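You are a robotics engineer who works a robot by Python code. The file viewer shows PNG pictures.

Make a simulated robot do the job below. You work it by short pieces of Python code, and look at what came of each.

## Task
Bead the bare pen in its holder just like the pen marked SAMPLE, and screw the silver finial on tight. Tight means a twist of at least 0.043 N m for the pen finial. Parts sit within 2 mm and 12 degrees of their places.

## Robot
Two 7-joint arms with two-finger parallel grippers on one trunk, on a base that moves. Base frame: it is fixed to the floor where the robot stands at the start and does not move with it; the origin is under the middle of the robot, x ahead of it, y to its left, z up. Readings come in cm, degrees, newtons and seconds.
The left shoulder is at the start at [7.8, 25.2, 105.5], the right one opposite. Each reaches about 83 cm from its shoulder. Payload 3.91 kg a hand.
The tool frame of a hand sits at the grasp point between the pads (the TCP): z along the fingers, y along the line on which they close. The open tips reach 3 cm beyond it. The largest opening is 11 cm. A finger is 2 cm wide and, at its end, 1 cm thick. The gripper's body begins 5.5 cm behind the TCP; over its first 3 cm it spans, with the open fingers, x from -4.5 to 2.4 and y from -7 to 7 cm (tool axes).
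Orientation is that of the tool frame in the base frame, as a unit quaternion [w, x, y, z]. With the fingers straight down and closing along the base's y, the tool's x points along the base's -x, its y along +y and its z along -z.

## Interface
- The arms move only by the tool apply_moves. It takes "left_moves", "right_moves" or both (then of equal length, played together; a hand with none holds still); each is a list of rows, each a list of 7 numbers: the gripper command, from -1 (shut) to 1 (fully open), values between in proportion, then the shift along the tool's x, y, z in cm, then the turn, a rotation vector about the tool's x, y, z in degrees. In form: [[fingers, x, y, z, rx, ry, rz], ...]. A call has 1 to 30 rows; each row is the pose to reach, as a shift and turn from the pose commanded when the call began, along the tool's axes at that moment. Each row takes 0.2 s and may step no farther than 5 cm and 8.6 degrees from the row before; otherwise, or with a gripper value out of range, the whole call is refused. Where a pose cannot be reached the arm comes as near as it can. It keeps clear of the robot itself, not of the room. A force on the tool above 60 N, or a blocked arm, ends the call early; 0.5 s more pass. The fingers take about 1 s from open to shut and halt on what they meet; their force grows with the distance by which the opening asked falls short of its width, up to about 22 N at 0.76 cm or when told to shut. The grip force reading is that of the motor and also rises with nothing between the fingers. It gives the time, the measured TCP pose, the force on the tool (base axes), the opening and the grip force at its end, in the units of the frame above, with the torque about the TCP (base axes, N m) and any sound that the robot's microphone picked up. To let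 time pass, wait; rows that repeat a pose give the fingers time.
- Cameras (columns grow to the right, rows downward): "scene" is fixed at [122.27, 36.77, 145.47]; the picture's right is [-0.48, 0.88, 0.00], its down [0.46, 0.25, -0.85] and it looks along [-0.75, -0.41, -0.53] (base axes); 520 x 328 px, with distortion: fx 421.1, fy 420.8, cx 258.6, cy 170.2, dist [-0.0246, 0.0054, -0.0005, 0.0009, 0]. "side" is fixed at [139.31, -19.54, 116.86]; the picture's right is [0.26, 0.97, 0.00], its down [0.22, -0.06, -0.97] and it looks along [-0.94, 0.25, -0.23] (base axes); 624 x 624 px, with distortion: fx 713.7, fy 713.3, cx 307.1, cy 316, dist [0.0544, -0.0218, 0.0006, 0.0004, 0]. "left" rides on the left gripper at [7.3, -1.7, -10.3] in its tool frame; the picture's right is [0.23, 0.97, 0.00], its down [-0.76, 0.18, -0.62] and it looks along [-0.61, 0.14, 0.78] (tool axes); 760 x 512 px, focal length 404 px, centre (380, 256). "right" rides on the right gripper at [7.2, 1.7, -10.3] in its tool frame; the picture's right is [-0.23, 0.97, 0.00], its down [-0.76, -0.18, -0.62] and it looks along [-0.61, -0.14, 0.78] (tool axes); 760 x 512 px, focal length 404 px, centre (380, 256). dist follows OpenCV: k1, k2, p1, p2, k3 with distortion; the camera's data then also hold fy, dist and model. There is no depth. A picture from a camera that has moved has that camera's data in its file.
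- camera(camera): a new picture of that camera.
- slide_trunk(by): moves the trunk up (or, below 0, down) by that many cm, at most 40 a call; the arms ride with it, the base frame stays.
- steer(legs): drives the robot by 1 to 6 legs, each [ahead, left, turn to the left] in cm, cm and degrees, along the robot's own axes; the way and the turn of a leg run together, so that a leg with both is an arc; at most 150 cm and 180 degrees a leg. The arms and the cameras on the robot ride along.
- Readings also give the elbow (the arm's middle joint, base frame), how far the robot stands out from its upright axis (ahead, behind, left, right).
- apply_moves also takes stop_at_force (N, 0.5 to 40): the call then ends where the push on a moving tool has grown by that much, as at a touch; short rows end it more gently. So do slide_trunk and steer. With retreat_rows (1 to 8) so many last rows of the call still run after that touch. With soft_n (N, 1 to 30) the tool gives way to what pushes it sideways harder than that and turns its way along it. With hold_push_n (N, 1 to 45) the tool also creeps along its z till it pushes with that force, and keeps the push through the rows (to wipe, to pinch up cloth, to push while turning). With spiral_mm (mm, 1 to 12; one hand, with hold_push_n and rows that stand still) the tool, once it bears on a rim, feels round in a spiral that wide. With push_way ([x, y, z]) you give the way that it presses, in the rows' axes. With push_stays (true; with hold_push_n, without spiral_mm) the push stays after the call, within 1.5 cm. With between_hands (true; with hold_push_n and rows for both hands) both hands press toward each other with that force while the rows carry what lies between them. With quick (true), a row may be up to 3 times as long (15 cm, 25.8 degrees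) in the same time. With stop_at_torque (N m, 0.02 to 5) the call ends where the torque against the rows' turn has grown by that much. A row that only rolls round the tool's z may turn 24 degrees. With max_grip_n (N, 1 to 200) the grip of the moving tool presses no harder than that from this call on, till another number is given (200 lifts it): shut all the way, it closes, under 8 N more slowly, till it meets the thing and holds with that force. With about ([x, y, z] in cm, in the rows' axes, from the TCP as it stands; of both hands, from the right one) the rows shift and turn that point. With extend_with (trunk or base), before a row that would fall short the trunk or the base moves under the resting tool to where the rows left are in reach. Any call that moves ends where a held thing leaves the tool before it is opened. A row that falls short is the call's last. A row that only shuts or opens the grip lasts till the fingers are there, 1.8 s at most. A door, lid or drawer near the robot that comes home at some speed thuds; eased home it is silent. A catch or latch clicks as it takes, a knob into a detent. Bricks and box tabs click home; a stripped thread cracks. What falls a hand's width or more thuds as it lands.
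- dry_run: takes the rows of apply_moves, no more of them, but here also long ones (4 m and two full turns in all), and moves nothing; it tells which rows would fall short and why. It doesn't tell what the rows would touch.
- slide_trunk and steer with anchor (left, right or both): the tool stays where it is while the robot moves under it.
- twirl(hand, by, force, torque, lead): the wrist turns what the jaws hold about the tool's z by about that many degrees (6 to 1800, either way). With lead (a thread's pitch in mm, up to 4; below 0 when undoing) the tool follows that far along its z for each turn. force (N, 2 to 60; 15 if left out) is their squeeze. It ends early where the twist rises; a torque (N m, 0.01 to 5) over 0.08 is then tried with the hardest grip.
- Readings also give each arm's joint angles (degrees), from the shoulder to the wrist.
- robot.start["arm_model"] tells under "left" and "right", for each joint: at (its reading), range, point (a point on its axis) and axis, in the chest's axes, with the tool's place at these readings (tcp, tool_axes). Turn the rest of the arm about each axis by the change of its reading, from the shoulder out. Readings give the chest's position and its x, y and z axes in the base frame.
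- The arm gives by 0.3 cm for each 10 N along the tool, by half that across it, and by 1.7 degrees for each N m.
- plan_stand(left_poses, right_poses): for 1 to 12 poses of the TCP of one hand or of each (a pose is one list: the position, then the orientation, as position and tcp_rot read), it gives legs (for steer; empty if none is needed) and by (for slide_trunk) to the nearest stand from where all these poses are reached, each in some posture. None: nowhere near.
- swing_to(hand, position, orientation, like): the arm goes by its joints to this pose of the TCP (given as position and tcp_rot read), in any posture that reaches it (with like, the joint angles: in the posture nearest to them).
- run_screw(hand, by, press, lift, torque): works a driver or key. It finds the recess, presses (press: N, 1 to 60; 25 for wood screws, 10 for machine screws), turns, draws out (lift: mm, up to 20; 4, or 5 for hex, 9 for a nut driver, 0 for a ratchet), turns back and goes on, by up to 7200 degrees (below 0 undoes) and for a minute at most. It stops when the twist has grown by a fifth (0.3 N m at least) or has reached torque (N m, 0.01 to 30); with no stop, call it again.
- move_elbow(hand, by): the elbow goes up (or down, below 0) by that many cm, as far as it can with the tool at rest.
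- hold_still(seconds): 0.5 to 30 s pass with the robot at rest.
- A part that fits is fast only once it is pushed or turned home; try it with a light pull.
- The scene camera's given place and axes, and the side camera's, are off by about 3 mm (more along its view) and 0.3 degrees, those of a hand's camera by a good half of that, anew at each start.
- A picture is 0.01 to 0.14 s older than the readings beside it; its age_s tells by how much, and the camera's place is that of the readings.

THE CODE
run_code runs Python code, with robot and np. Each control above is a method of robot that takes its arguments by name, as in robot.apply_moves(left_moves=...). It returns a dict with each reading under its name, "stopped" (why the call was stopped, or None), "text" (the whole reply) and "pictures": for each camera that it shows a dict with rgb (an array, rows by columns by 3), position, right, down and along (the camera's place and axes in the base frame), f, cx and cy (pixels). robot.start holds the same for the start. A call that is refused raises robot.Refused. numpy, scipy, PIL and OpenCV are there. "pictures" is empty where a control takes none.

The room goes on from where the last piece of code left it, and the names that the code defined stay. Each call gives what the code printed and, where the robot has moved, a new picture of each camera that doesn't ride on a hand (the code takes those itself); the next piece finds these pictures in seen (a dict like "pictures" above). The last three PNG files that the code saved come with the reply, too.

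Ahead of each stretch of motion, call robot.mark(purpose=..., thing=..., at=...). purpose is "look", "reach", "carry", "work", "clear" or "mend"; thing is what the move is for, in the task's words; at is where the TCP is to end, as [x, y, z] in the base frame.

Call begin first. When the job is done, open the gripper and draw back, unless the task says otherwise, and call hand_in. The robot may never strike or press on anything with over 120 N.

Request:
begin()

```text
The code runs in /workdir/runs/start0.
time_s: 0.0
left_position: [40.93, 14.18, 120.15]
left_tcp_rot: [0.0, -0.001, 1.0, 0.0]
left_contact_force: [-0.9, -0.2, -0.5]
left_torque: [0.03, 0.01, -0.01]
left_gripper_width: 11.02
left_gripper_force: 0.0
left_joint angles: [160.5, 30.6, -79.2, 93.1, 127.6, -115.2, 74.5]
left_elbow: [31.33, 39.29, 124.77]
right_position: [42.91, -25.3, 119.15]
right_tcp_rot: [0.0, 0.0, 1.0, 0.0]
right_contact_force: [-0.4, 0.5, 0.4]
right_torque: [-0.02, -0.01, -0.01]
right_gripper_width: 11.01
right_gripper_force: 0.0
right_joint angles: [167.5, 45.0, -92.7, 94.3, 126.0, -115.2, 56.8]
right_elbow: [26.01, -46.58, 123.56]
trunk travel left (down, up): [-31.7, 19.7]
robot x, y, heading: [0.09, -0.02, -0.3]
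stands out: [48.1, 31.3, 46.8, 53.5]
chest position: [6.11, -0.01, 106.46]
chest axes: [[0.8417, 0.0, -0.54], [0.0, 1.0, 0.0], [0.54, 0.0, 0.8417]]
at 0 s; pictures: scene, side
```

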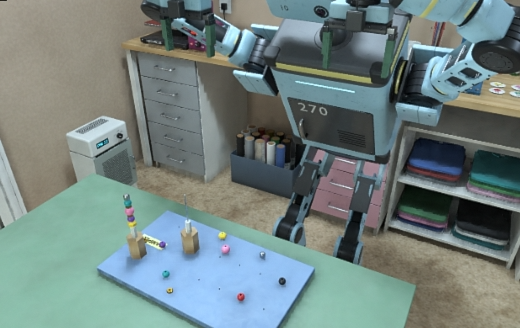

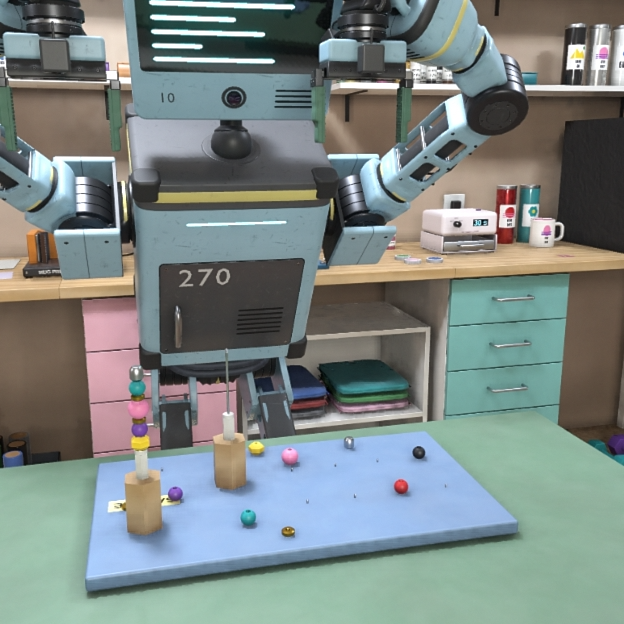

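```python
import cv2, json
from PIL import Image
S=robot.start
print([k for k in S])
print(S['arm_model'])
P={}
for c in ['scene','side','left','right']:
    r=robot.camera(camera=c)
    P[c]=r['pictures'][c]
    print(c,{k:v for k,v in P[c].items() if k!='rgb'})
def save(img,name,box=None,s=1):
    im=Image.fromarray(np.asarray(img).astype(np.uint8))
    if box: im=im.crop(box)
    if s!=1: im=im.resize((int(im.width*s),int(im.height*s)),Image.BICUBIC)
    im.save(name)
save(P['side']['rgb'],'a.png',(80,330,480,570),3.5)
save(P['left']['rgb'],'b.png')
save(P['right']['rgb'],'c.png')
```

```text
['stopped', 'text', 'time_s', 'left_position', 'left_tcp_rot', 'left_contact_force', 'left_torque', 'left_gripper_width', 'left_gripper_force', 'left_joint angles', 'left_elbow', 'right_position', 'right_tcp_rot', 'right_contact_force', 'right_torque', 'right_gripper_width', 'right_gripper_force', 'right_joint angles', 'right_elbow', 'trunk travel left (down, up)', 'robot x, y, heading', 'stands out', 'chest position', 'chest axes', 'pictures', 'arm_model']
{'left': {'at': [160.55, 30.65, -79.23, 93.08, 127.57, -115.17, 74.45], 'range': [[-66.0, 170.0], [-23.0, 147.0], [-147.0, 147.0], [2.0, 144.0], [-164.0, 164.0], [-115.0, 115.0], [-172.0, 172.0]], 'point': [[2.0, 18.2, 0.0], [2.0, 25.2, 0.0], [4.86, 30.29, 8.1], [11.51, 39.63, 28.6], [12.12, 32.45, 35.94], [11.6, 14.25, 46.17], [14.57, 14.25, 41.55]], 'axis': [[0.0, -1.0, 0.0], [-0.9429, 0.0, 0.333], [-0.2865, -0.5097, -0.8112], [0.958, -0.1608, -0.2373], [0.0248, 0.8713, -0.4901], [-0.8105, -0.2694, -0.5201], [-0.5402, 0.0007, 0.8415]], 'slides': [False, False, False, False, False, False, False], 'tcp': [21.86, 14.24, 30.18], 'tool_axes': [[-0.8415, -0.0014, -0.5402], [-0.0008, 1.0, -0.0014], [0.5402, -0.0007, -0.8415]]}, 'right':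 {'at': [167.46, 45.02, -92.71, 94.32, 125.95, -115.16, 56.8], 'range': [[-66.0, 170.0], [-23.0, 147.0], [-147.0, 147.0], [2.0, 144.0], [-164.0, 164.0], [-115.0, 115.0], [-172.0, 172.0]], 'point': [[2.0, -18.2, 0.0], [2.0, -25.2, 0.0], [3.53, -32.26, 6.89], [7.71, -46.62, 25.0], [10.05, -41.13, 33.37], [13.97, -25.31, 46.44], [16.94, -25.31, 41.81]], 'axis': [[0.0, -1.0, 0.0], [0.9761, 0.0, -0.2171], [0.1535, -0.7073, 0.69], [-0.9678, 0.0335, 0.2495], [0.1875, 0.7573, 0.6255], [0.7042, -0.5476, 0.4519], [0.5401, 0.0, -0.8416]], 'slides': [False, False, False, False, False, False, False], 'tcp': [24.23, -25.31, 30.45], 'tool_axes': [[-0.8416, 0.0, -0.5401], [0.0, 1.0, 0.0], [0.5401, 0.0, -0.8416]]}}
scene {'position': array([122.27,  36.77, 145.47]), 'right': array([-0.4767,  0.879 ,  0.    ]), 'down': array([ 0.4622,  0.2507, -0.8506]), 'along': array([-0.7477, -0.4055, -0.5259]), 'f': 421.1, 'cx': 258.6, 'cy': 170.2, 'fy': 420.8, 'dist': array([-0.0246,  0.0054, -0.0005,  0.0009,  0.    ]), 'model': 'radial', 'age_s': 0.088}
side {'position': array([139.31, -19.54, 116.86]), 'right': array([0.2553, 0.9669, 0.    ]), 'down': array([ 0.2228, -0.0588, -0.9731]), 'along': array([-0.9408,  0.2484, -0.2305]), 'f': 713.7, 'cx': 307.1, 'cy': 316.0, 'fy': 713.3, 'dist': array([ 0.0544, -0.0218,  0.0006,  0.0004,  0.    ]), 'model': 'radial', 'age_s': 0.078}
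left {'position': array([ 33.54,  12.5 , 130.45]), 'right': array([-2.286e-01,  9.735e-01, -3.000e-04]), 'down': array([0.7618, 0.1791, 0.6226]), 'along': array([ 0.6061,  0.1421, -0.7826]), 'f': 404.0, 'cx': 380.0, 'cy': 256.0, 'age_s': 0.07}
right {'position': array([ 35.79, -23.54, 129.5 ]), 'right': array([ 0.2283,  0.9735, -0.0011]), 'down': array([ 0.7606, -0.1777,  0.6246]), 'along': array([ 0.6079, -0.1434, -0.781 ]), 'f': 404.0, 'cx': 380.0, 'cy': 256.0, 'age_s': 0.085}
at 0 s; pictures: a.png, b.png, c.png
```

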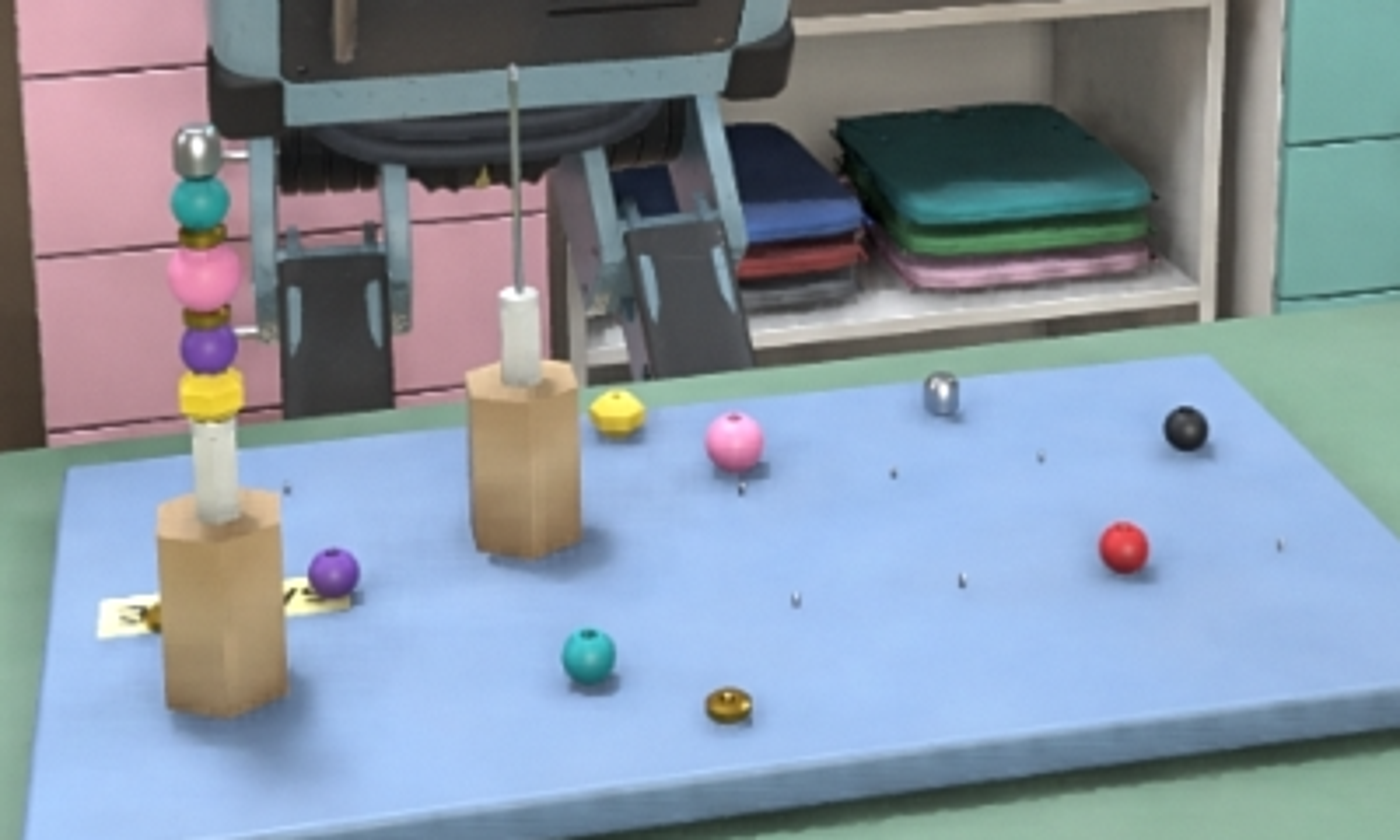

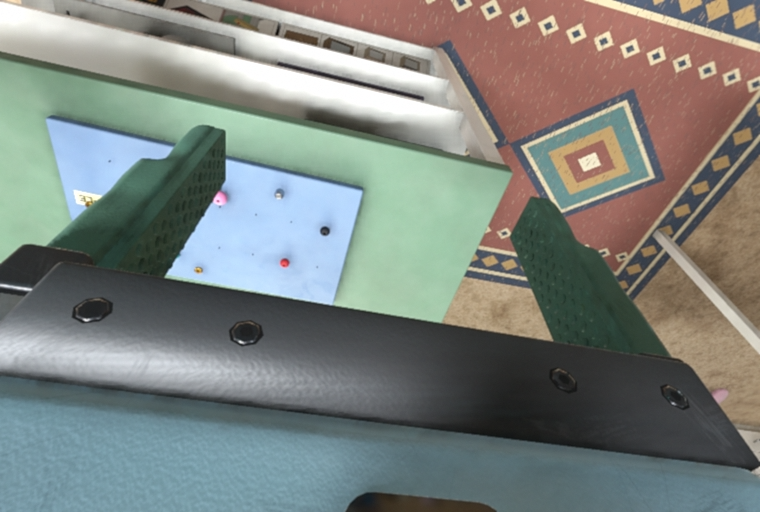

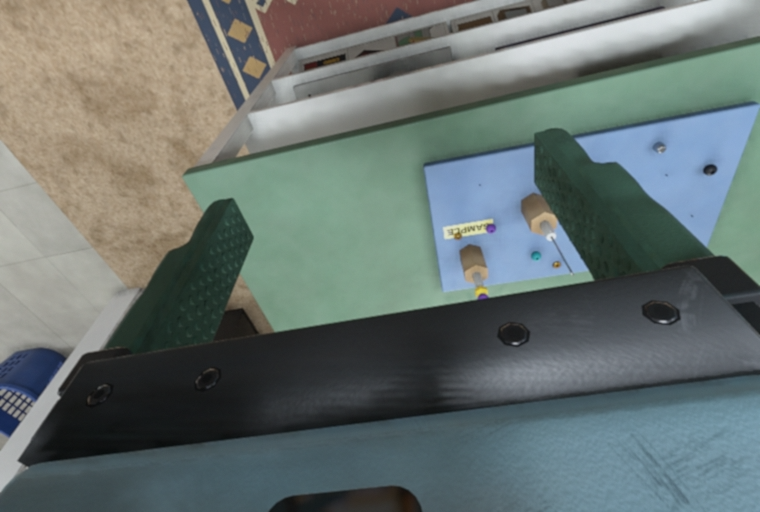

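```python
def avg(c,n=6):
    ps=[robot.camera(camera=c)['pictures'][c] for i in range(n)]
    p=dict(ps[-1]); p['rgb']=np.mean([q['rgb'].astype(float) for q in ps],0)
    return p
for c in P: P[c]=avg(c)
save(P['scene']['rgb'],'a.png',(85,180,325,328),6)
save(P['left']['rgb'],'b.png',(40,100,380,320),4)
save(P['right']['rgb'],'c.png',(410,90,760,310),4)
```

```text
at 0 s; pictures: a.png, b.png, c.png
```

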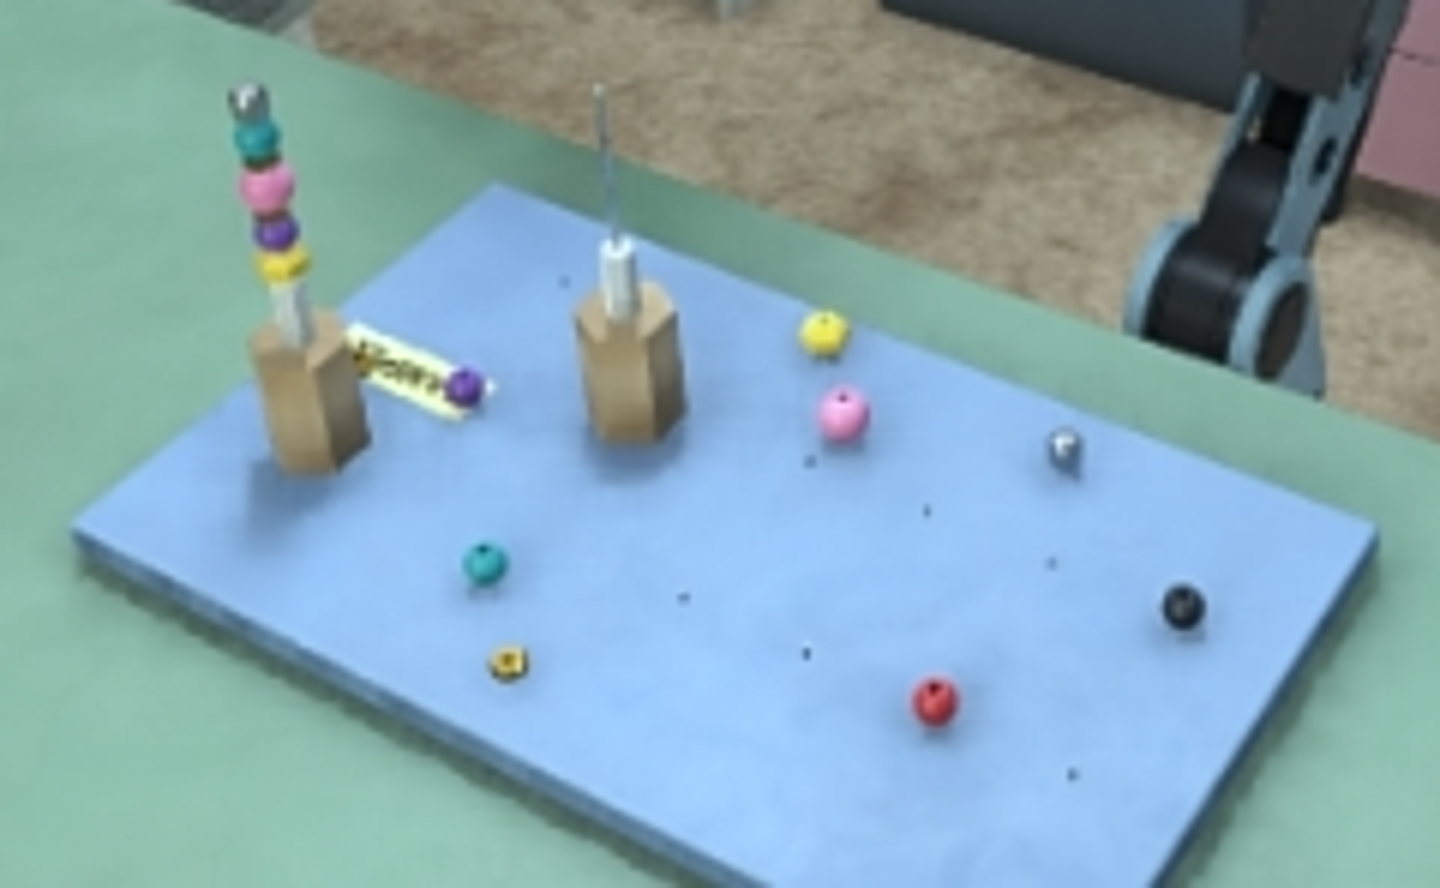

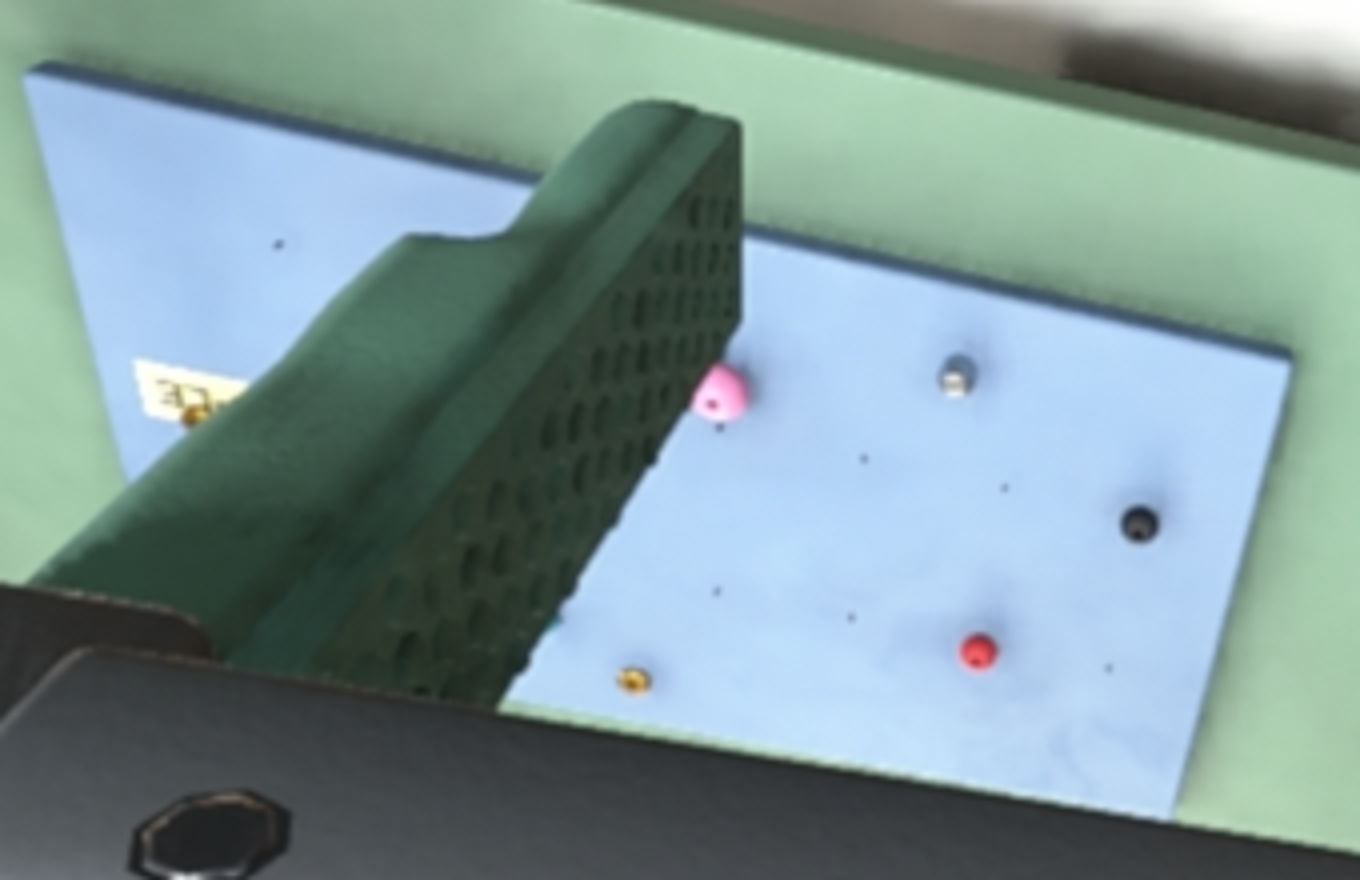

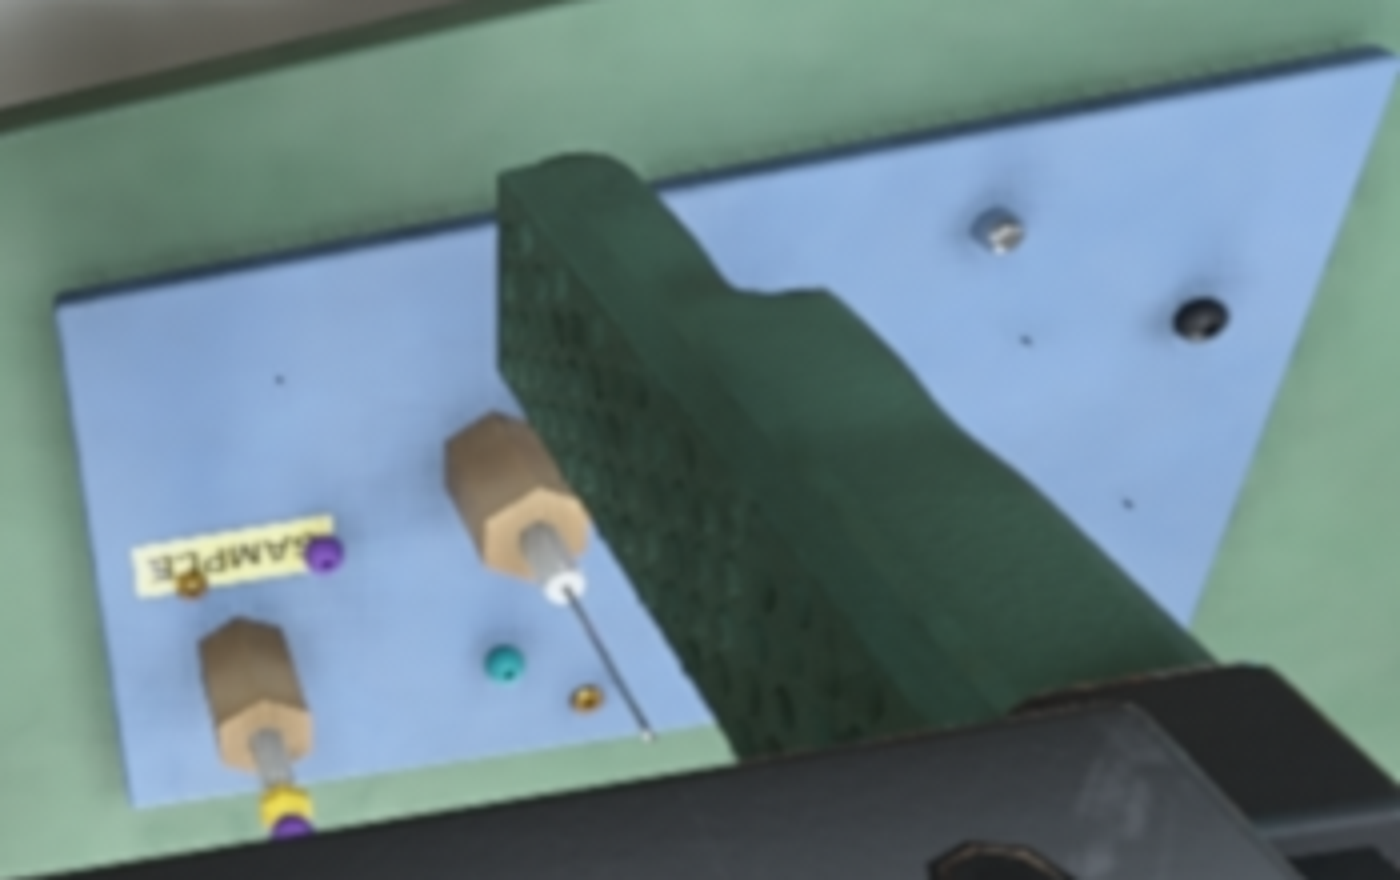

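```python
from scipy.spatial.transform import Rotation as Rot
from scipy.optimize import least_squares
def camR(p):
    M=np.array([p['right'],p['down'],p['along']],float).T
    u,_,vt=np.linalg.svd(M); return u@vt
def proj(p,X,d=None):
    R=camR(p); t=np.array(p['position'],float)
    if d is not None:
        t=t+R@d[:3]; R=R@Rot.from_rotvec(np.radians(d[3:6])).as_matrix()
    X=np.atleast_2d(X); c=(X-t)@R
    x=c[:,0]/c[:,2]; y=c[:,1]/c[:,2]
    if 'dist' in p:
        k1,k2,p1,p2,k3=p['dist']; r2=x*x+y*y; f=1+k1*r2+k2*r2*r2+k3*r2**3
        x,y=x*f+2*p1*x*y+p2*(r2+2*x*x), y*f+p1*(r2+2*y*y)+2*p2*x*y
    return np.squeeze(np.stack([p['f']*x+p['cx'],p.get('fy',p['f'])*y+p['cy']],1))
raw={
'side':((80,330,3.5),dict(yellow=(617,413),pink=(735,442),finial=(941,394),black=(1186,428),red=(1123,548),teal=(589,656),gold1=(729,705),purple=(334,573),tip=(513,66),shoulder=(519,291),sfin=(197,152),steal=(200,202),spink=(204,277),spurple=(208,347),syellow=(211,394),
   c_rr=(68,467),c_rl=(1208,355),p1=(287,488),p2=(741,488),p3=(893,472),p4=(1040,457),p5=(796,599),p6=(962,580),p7=(1279,545))),
'scene':((85,180,6),dict(yellow=(825,333),pink=(843,413),finial=(1065,449),black=(1183,607),red=(935,701),teal=(485,563),gold1=(508,663),purple=(464,386),tip=(599,88),shoulder=(617,245),sfin=(249,103),steal=(257,139),spink=(267,188),spurple=(276,232),syellow=(283,263),
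   c_rr=(497,182),c_rl=(1378,526),c_fr=(72,524),p1=(564,281),p2=(810,461),p3=(926,511),p4=(1051,563),p5=(683,597),p6=(806,652),p7=(1072,774))),
'left':((40,100,4),dict(pink=(720,392),finial=(957,376),black=(1139,523),red=(978,652),gold1=(633,680),gold2=(196,417),c_rr=(26,73),c_rl=(1289,361),p1=(279,244),p2=(720,427),p3=(864,459),p4=(1005,488),p5=(717,591),p6=(851,617),p7=(1109,667))),
'right':((410,90,4),dict(finial=(998,230),black=(1200,319),teal=(504,663),gold1=(586,698),gold2=(191,583),purple=(324,553),tip=(649,738),shoulder=(566,587),syellow=(286,805),c_rr=(57,306),c_rl=(1398,57),c_fr=(135,807),p1=(280,379),p4=(1025,340),p7=(1127,503)))}
OBS=[]
for c,((x0,y0,s),d) in raw.items():
    for n,(u,v) in d.items(): OBS.append((c,P[c],n,np.array([x0+u/s,y0+v/s]),0.3))
def BA(OBS,verbose=True):
    names=sorted({o[2] for o in OBS}); cams=['scene','side','left','right']
    def res(x):
        D=x[:24].reshape(4,6); X=x[24:].reshape(-1,3); r=[]
        for c,p,n,uv,sg in OBS:
            r+=list((proj(p,X[names.index(n)],D[cams.index(c)])-uv)/sg)
        for i in range(4):
            k=1 if i<2 else .6
            r+=list(D[i]/(k*np.array([.2,.2,.35,.2,.2,.2])))
        return np.array(r)
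    x0=np.r_[np.zeros(24),np.tile([55,-10,80.],len(names))]
    s=least_squares(res,x0)
    C=np.linalg.inv(s.jac.T@s.jac); sd=np.sqrt(np.diag(C))
    D={c:s.x[6*i:6*i+6] for i,c in enumerate(cams)}; X={n:s.x[24+3*i:27+3*i] for i,n in enumerate(names)}
    if verbose:
        print('rms',np.sqrt(np.mean(s.fun**2)))
        for c in cams: print(c,D[c].round(3))
        for i,n in enumerate(names): print(n,X[n].round(2),sd[24+3*i:27+3*i].round(2))
    return D,X
D,X=BA(OBS)
save(P['side']['rgb'],'a.png',(110,340,270,490),8)
```

```text
rms 0.4803931610605531
scene [-0.166  0.163  0.014 -0.283 -0.118  0.083]
side [-0.017  0.077  0.245 -0.1   -0.08   0.069]
left [-0.001  0.067 -0.035 -0.028 -0.033 -0.012]
right [ 0.011 -0.042 -0.235  0.03   0.122 -0.045]
black [68.27 12.37 82.28] [0.13 0.11 0.16]
c_fr [ 82.74 -23.7   81.54] [0.15 0.12 0.17]
c_rl [60.97 16.39 81.46] [0.13 0.11 0.17]
c_rr [ 59.98 -23.19  81.46] [0.13 0.11 0.17]
finial [63.58  5.45 82.3 ] [0.13 0.1  0.16]
gold1 [80.62 -6.01 81.89] [0.14 0.1  0.16]
gold2 [ 71.49 -20.27  82.08] [0.15 0.11 0.19]
p1 [ 64.07 -16.46  81.77] [0.13 0.11 0.16]
p2 [67.9  -2.59 81.78] [0.13 0.1  0.16]
p3 [68.08  2.38 81.81] [0.13 0.1  0.16]
p4 [68.15  7.37 81.79] [0.13 0.1  0.16]
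p5 [75.39 -2.78 81.81] [0.14 0.1  0.16]
p6 [75.5   2.21 81.81] [0.14 0.1  0.16]
p7 [75.73 12.17 81.78] [0.14 0.11 0.16]
pink [65.97 -2.35 82.49] [0.13 0.1  0.16]
purple [ 71.16 -15.53  82.26] [0.14 0.11 0.16]
red [75.67  7.17 82.3 ] [0.14 0.11 0.16]
sfin [ 75.49 -18.77  96.7 ] [0.15 0.1  0.14]
shoulder [68.73 -9.59 89.44] [0.13 0.1  0.14]
spink [ 75.5  -18.77  93.27] [0.15 0.1  0.14]
spurple [ 75.5  -18.77  91.33] [0.15 0.1  0.15]
steal [ 75.49 -18.76  95.33] [0.15 0.1  0.14]
syellow [ 75.51 -18.73  90.01] [0.14 0.1  0.14]
teal [77.77 -9.23 82.25] [0.14 0.1  0.16]
tip [68.77 -9.59 96.41] [0.13 0.09 0.13]
yellow [62.28 -5.51 82.27] [0.16 0.11 0.17]
at 0 s; pictures: a.png
```

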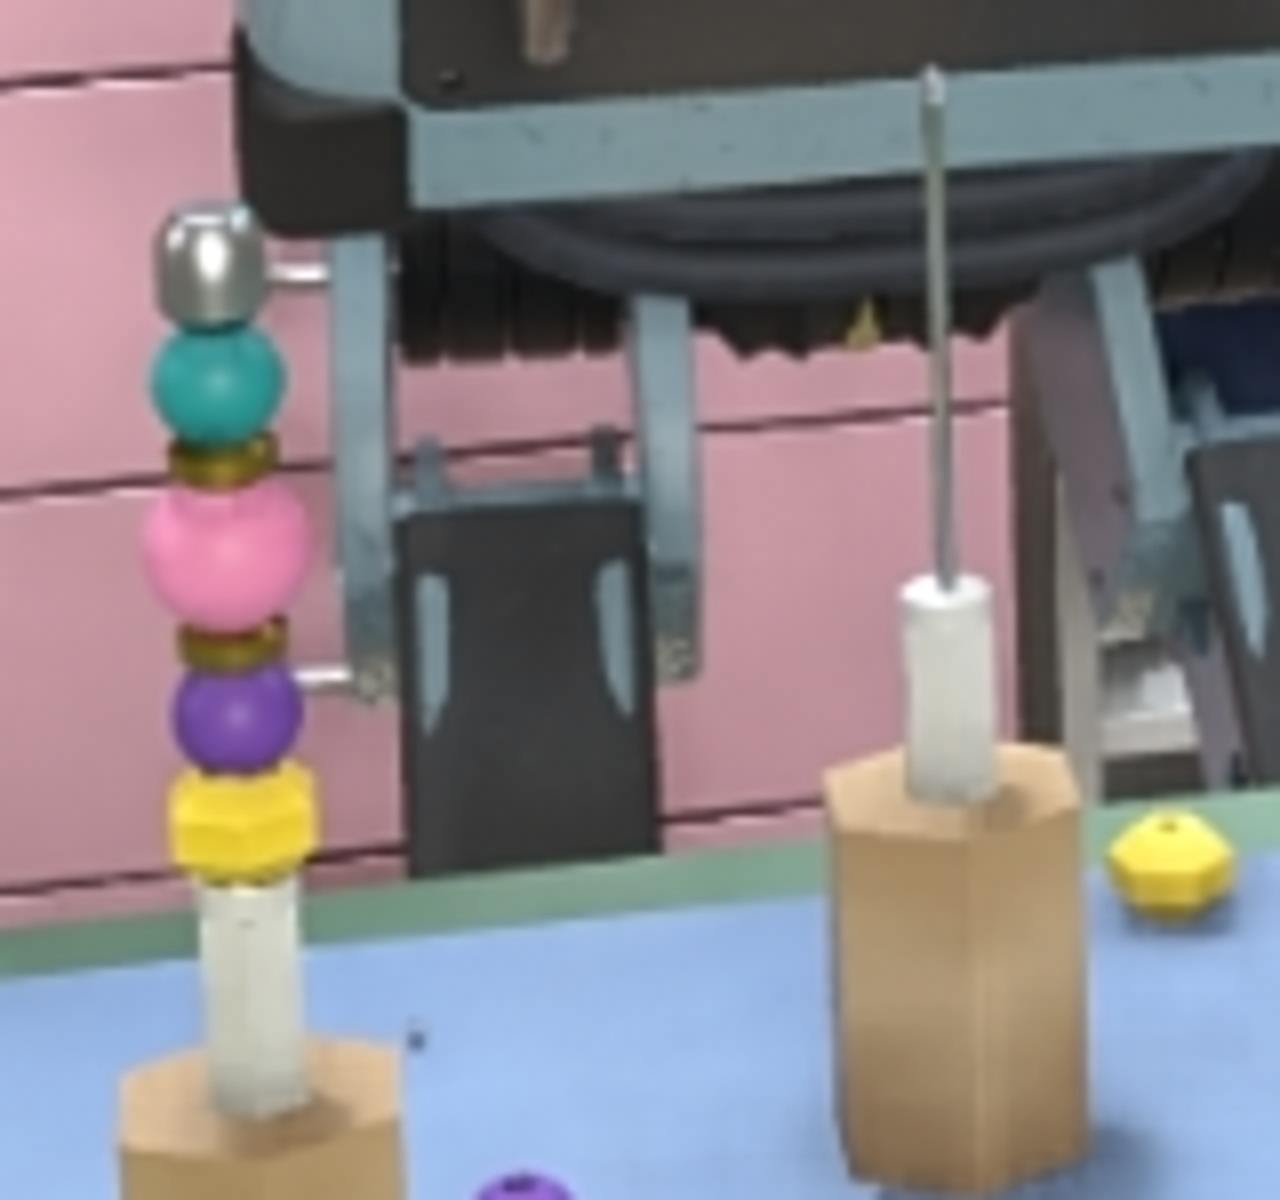

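```python
def ray(p,uv,d=None):
    R=camR(p); t=np.array(p['position'],float)
    if d is not None:
        t=t+R@d[:3]; R=R@Rot.from_rotvec(np.radians(d[3:6])).as_matrix()
    K=np.array([[p['f'],0,p['cx']],[0,p.get('fy',p['f']),p['cy']],[0,0,1.]])
    xy=cv2.undistortPoints(np.array([[uv]],float),K,np.array(p.get('dist',np.zeros(5)),float))[0,0]
    v=R@np.r_[xy,1]; return t,v/np.linalg.norm(v)
def onz(p,uv,z,d=None):
    t,v=ray(p,uv,d); return t+v*(z-t[2])/v[2]
print(onz(P['right'],(187,176),80.3),onz(P['left'],(511,172),80.3),onz(P['scene'],(415,286),80.3),onz(P['scene'],(89,175),80.3))
def ori(yaw=0,tilt=0):
    # yaw: heading of tool -x; tilt: fingers point toward that heading by tilt
    R0=np.diag([-1.,1,-1])
    return Rot.from_euler('z',yaw,degrees=True).as_matrix()@Rot.from_euler('y',-tilt,degrees=True).as_matrix()@R0
def quat(R):
    q=Rot.from_matrix(R).as_quat(); return [q[3],q[0],q[1],q[2]]
def q2R(q): return Rot.from_quat([q[1],q[2],q[3],q[0]]).as_matrix()
print(ori(0,20).round(2))
poses=[[62.3,-5.5,84.8]+quat(ori(0)),[68.8,-9.6,102]+quat(ori(0)),[80.6,-6,84.7]+quat(ori(0)),[80.6,-6,101]+quat(ori(0)),[63.6,5.5,84.8]+quat(ori(0)),[70.5,-20.3,84.7]+quat(ori(20,20))]
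print(robot.plan_stand(right_poses=[[float(v) for v in p] for p in poses])['text'])
save(P['scene']['rgb'],'a.png',(120,0,440,280),4)
save(P['side']['rgb'],'b.png',(0,0,440,180),3.4)
```

```text
[ 54.7371355  -54.73864799  80.3       ] [54.08127081 35.62173413 80.3       ] [53.97051322 36.0580489  80.3       ] [ 55.43074954 -55.49949405  80.3       ]
[[-0.94  0.    0.34]
 [ 0.    1.    0.  ]
 [-0.34  0.   -0.94]]
legs: [[22.5, 15.0, 0.0]]
by: 0.0
at 0 s; pictures: scene, side, a.png, b.png
```

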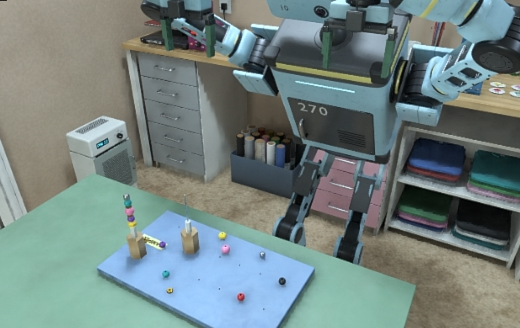

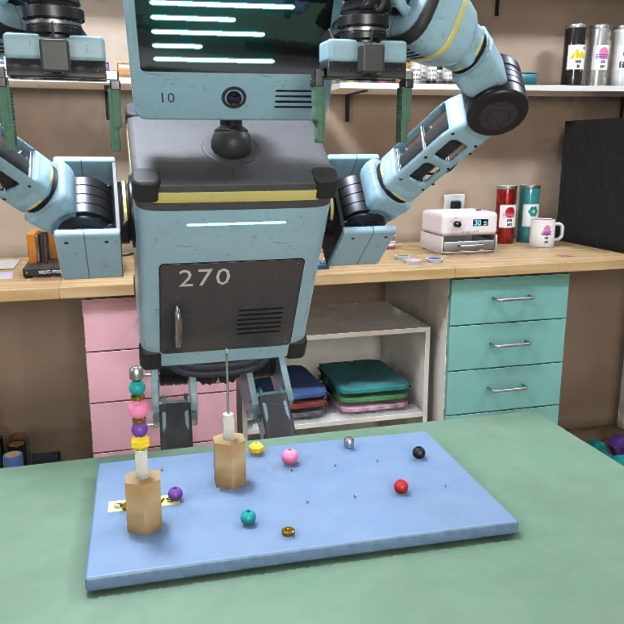

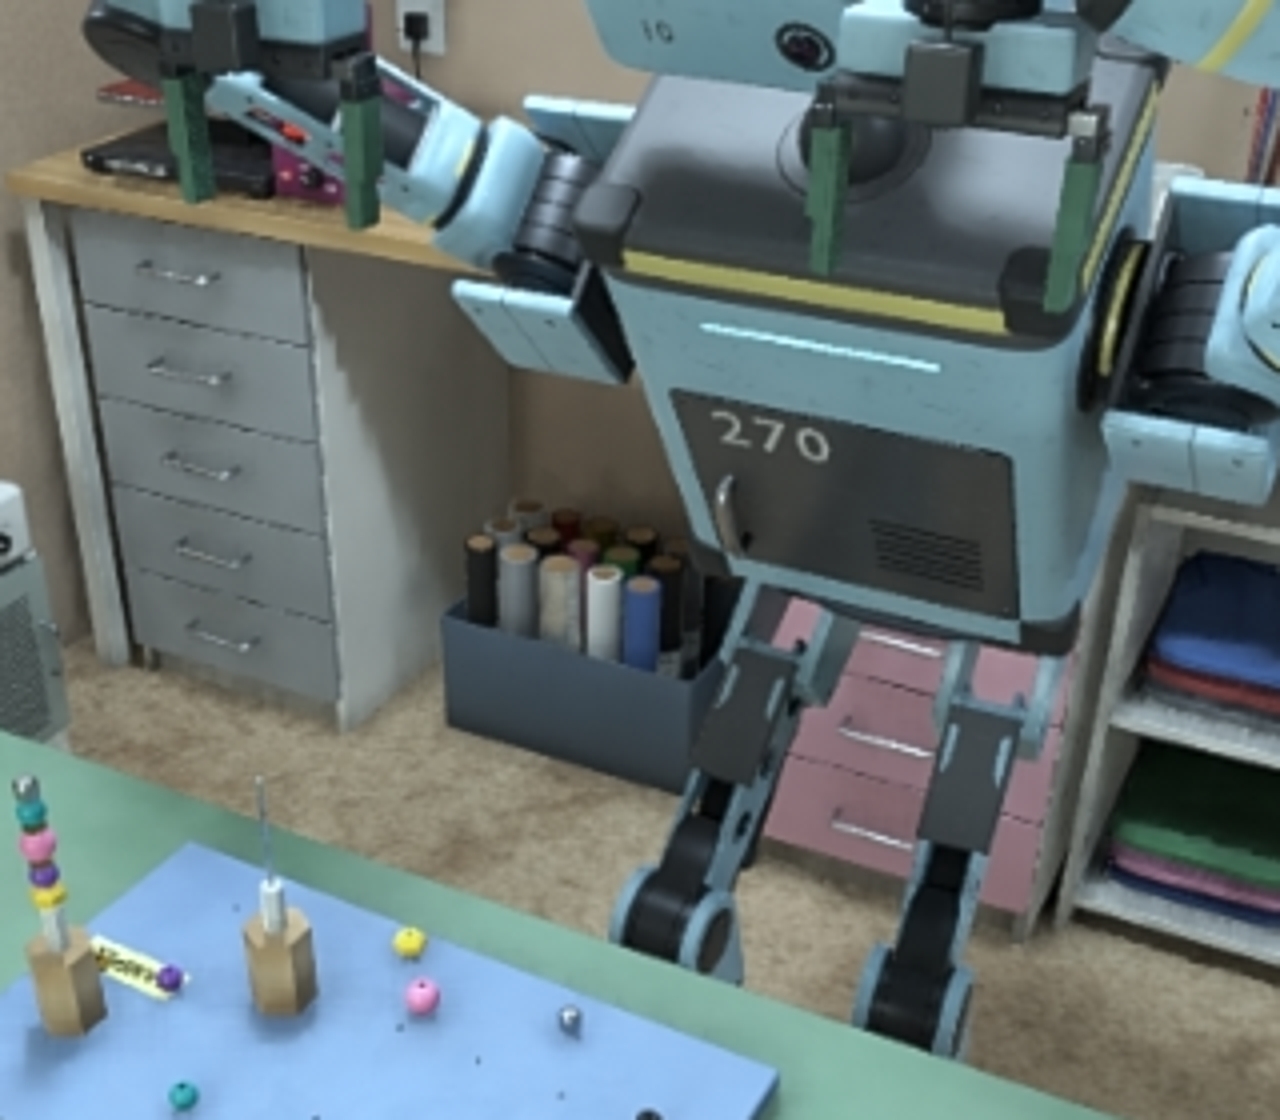

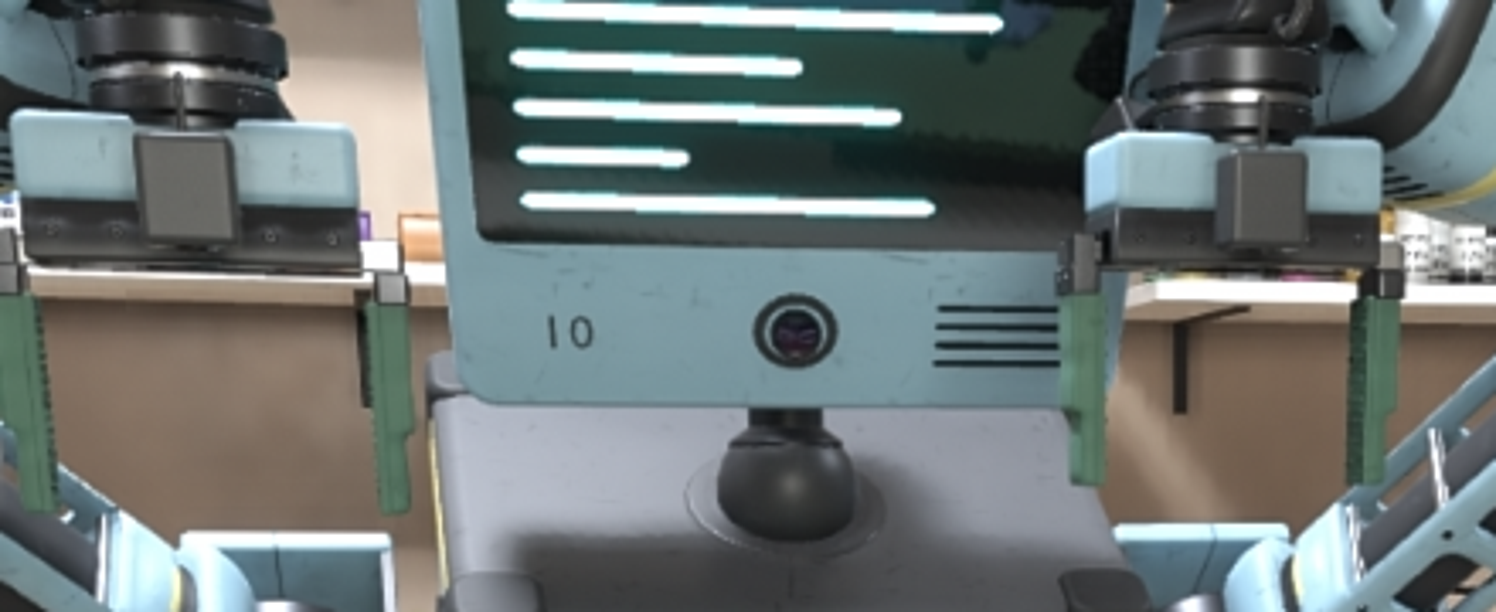

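```python
kx=[]
for uv,y in [((287,234),-11),((347,254),11)]:
    t,v=ray(P['scene'],uv,D['scene']); k=t+v*(y-t[1])/v[1]; print(k); kx.append(k[0])
if max(kx)<22:
    robot.mark(purpose='reach',thing='yellow bead',at=[66.0,-11.3,119.2])
    r=robot.steer(legs=[[23,14,0]]); print(r['text'])
    p1=avg('right'); save(p1['rgb'],'a.png',None,2)
```

```text
[ 13.42261328 -11.          43.58753781]
[ 9.73849991 11.         40.44003635]
time_s: 2.2
left_position: [63.48, 27.79, 120.09]
left_tcp_rot: [0.0, 0.0, 1.0, -0.001]
left_contact_force: [-0.2, 0.3, 0.1]
left_torque: [0.0, 0.0, -0.03]
left_gripper_width: 11.02
left_gripper_force: 0.1
left_joint angles: [160.6, 30.6, -79.2, 93.1, 127.6, -115.2, 74.5]
left_elbow: [53.74, 53.57, 124.1]
right_position: [65.42, -11.81, 119.06]
right_tcp_rot: [0.0, 0.002, 1.0, -0.001]
right_contact_force: [0.0, -0.1, 0.6]
right_torque: [-0.01, 0.0, 0.0]
right_gripper_width: 11.01
right_gripper_force: 0.0
right_joint angles: [167.5, 45.0, -92.7, 94.3, 125.9, -115.2, 56.8]
right_elbow: [48.47, -33.01, 123.48]
trunk travel left (down, up): [-31.7, 19.7]
robot x, y, heading: [22.81, 13.86, -0.5]
stands out: [48.2, 31.3, 46.8, 53.5]
chest position: [28.78, 13.65, 106.53]
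chest axes: [[0.8414, -0.0033, -0.5405], [0.0037, 1.0, -0.0004], [0.5405, -0.0017, 0.8414]]
at 2 s; pictures: scene, side, a.png
```

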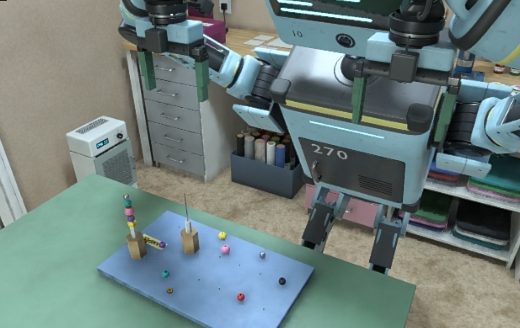

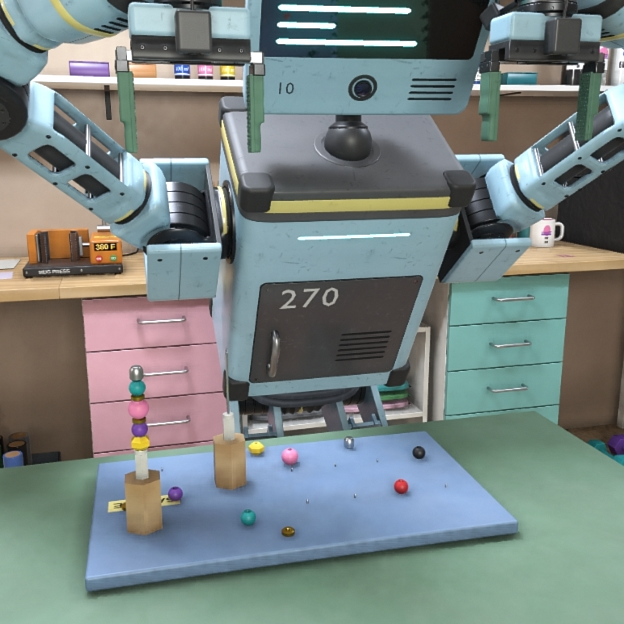

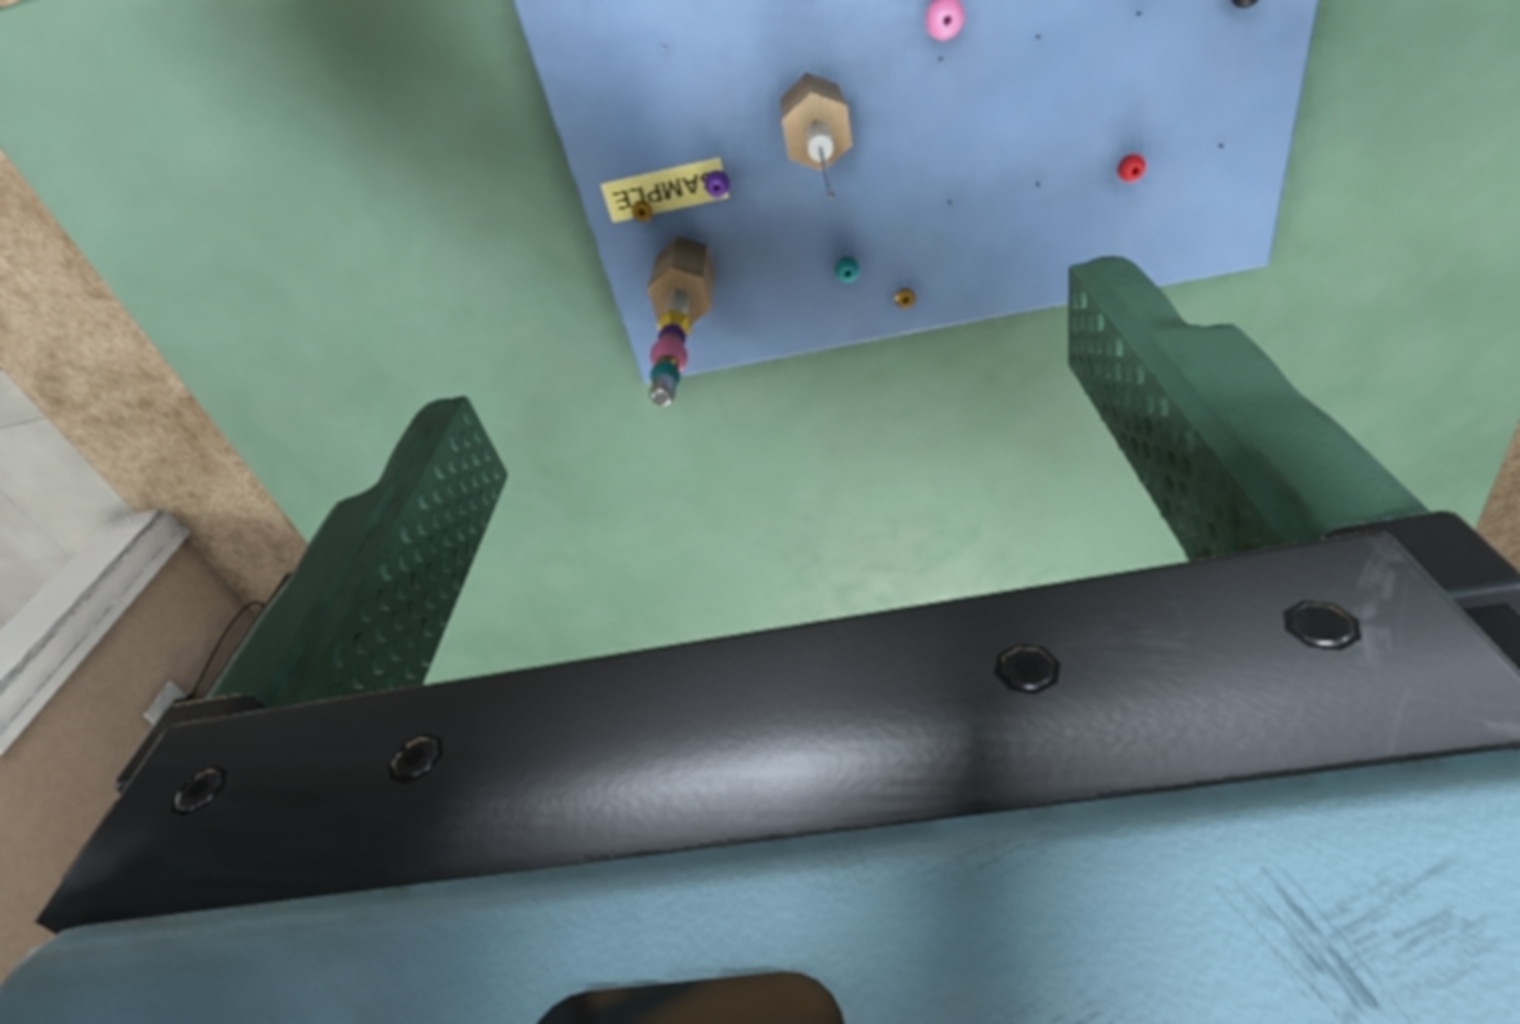

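```python
from PIL import ImageDraw
last=r
def pose(r=None):
    r=r or last
    return np.array(r['right_position'],float), q2R(r['right_tcp_rot'])
def tile(p,c,half=14,s=10,marks=(),label='',gain=1.0):
    x0,y0=int(round(c[0]))-half,int(round(c[1]))-half
    im=Image.fromarray(np.clip(p['rgb']*gain,0,255).astype(np.uint8)).crop((x0,y0,x0+2*half,y0+2*half)).resize((2*half*s,2*half*s),Image.BICUBIC)
    d=ImageDraw.Draw(im)
    for m in marks:
        u,v=(m[0]-x0)*s,(m[1]-y0)*s
        d.line([u-4,v,u+4,v],fill='red'); d.line([u,v-4,u,v+4],fill='red')
    d.text((2,2),f'{label} {x0},{y0} x{s}',fill='white')
    return im
def sheet(ts,name,cols=5):
    w=max(t.width for t in ts); h=max(t.height for t in ts)
    im=Image.new('RGB',(w*min(cols,len(ts)),h*((len(ts)+cols-1)//cols)))
    for i,t in enumerate(ts): im.paste(t,(i%cols*w,i//cols*h))
    im.save(name)
ns=['pink','purple','gold2','teal','gold1','red','tip','shoulder','sfin','p2','p3','p4','p5','p6','p7']
sheet([tile(p1,proj(p1,X[n],D['right']),marks=[proj(p1,X[n],D['right'])],label=n) for n in ns],'a.png')
s1=avg('side'); c1=avg('scene')
T,R=pose()
tips=[T+R@np.array([x,y,3]) for x in(-1,1) for y in(-5.5,5.5)]
sheet([tile(s1,proj(s1,T+R@np.array([0,y,2]),D['side']),25,10,proj(s1,tips,D['side'])) for y in(-5.5,5.5)]+[tile(p1,proj(p1,T+R@np.array([0,y,3]),D['right']),50,5,proj(p1,tips,D['right'])) for y in(-5.5,5.5)],'b.png',2)
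sheet([tile(q,proj(q,X[n],D[c]),13,16,label=n) for n in['yellow','syellow'] for q,c in[(P['side'],'side'),(s1,'side'),(P['scene'],'scene')]],'c.png',3)
print({k:v for k,v in p1.items() if k!='rgb'})
```

```text
{'position': array([ 58.29, -10.09, 129.55]), 'right': array([ 2.316e-01,  9.728e-01, -6.000e-04]), 'down': array([ 0.7616, -0.1809,  0.6222]), 'along': array([ 0.6052, -0.1446, -0.7828]), 'f': 404.0, 'cx': 380.0, 'cy': 256.0, 'age_s': 0.091}
at 2 s; pictures: a.png, b.png, c.png
```

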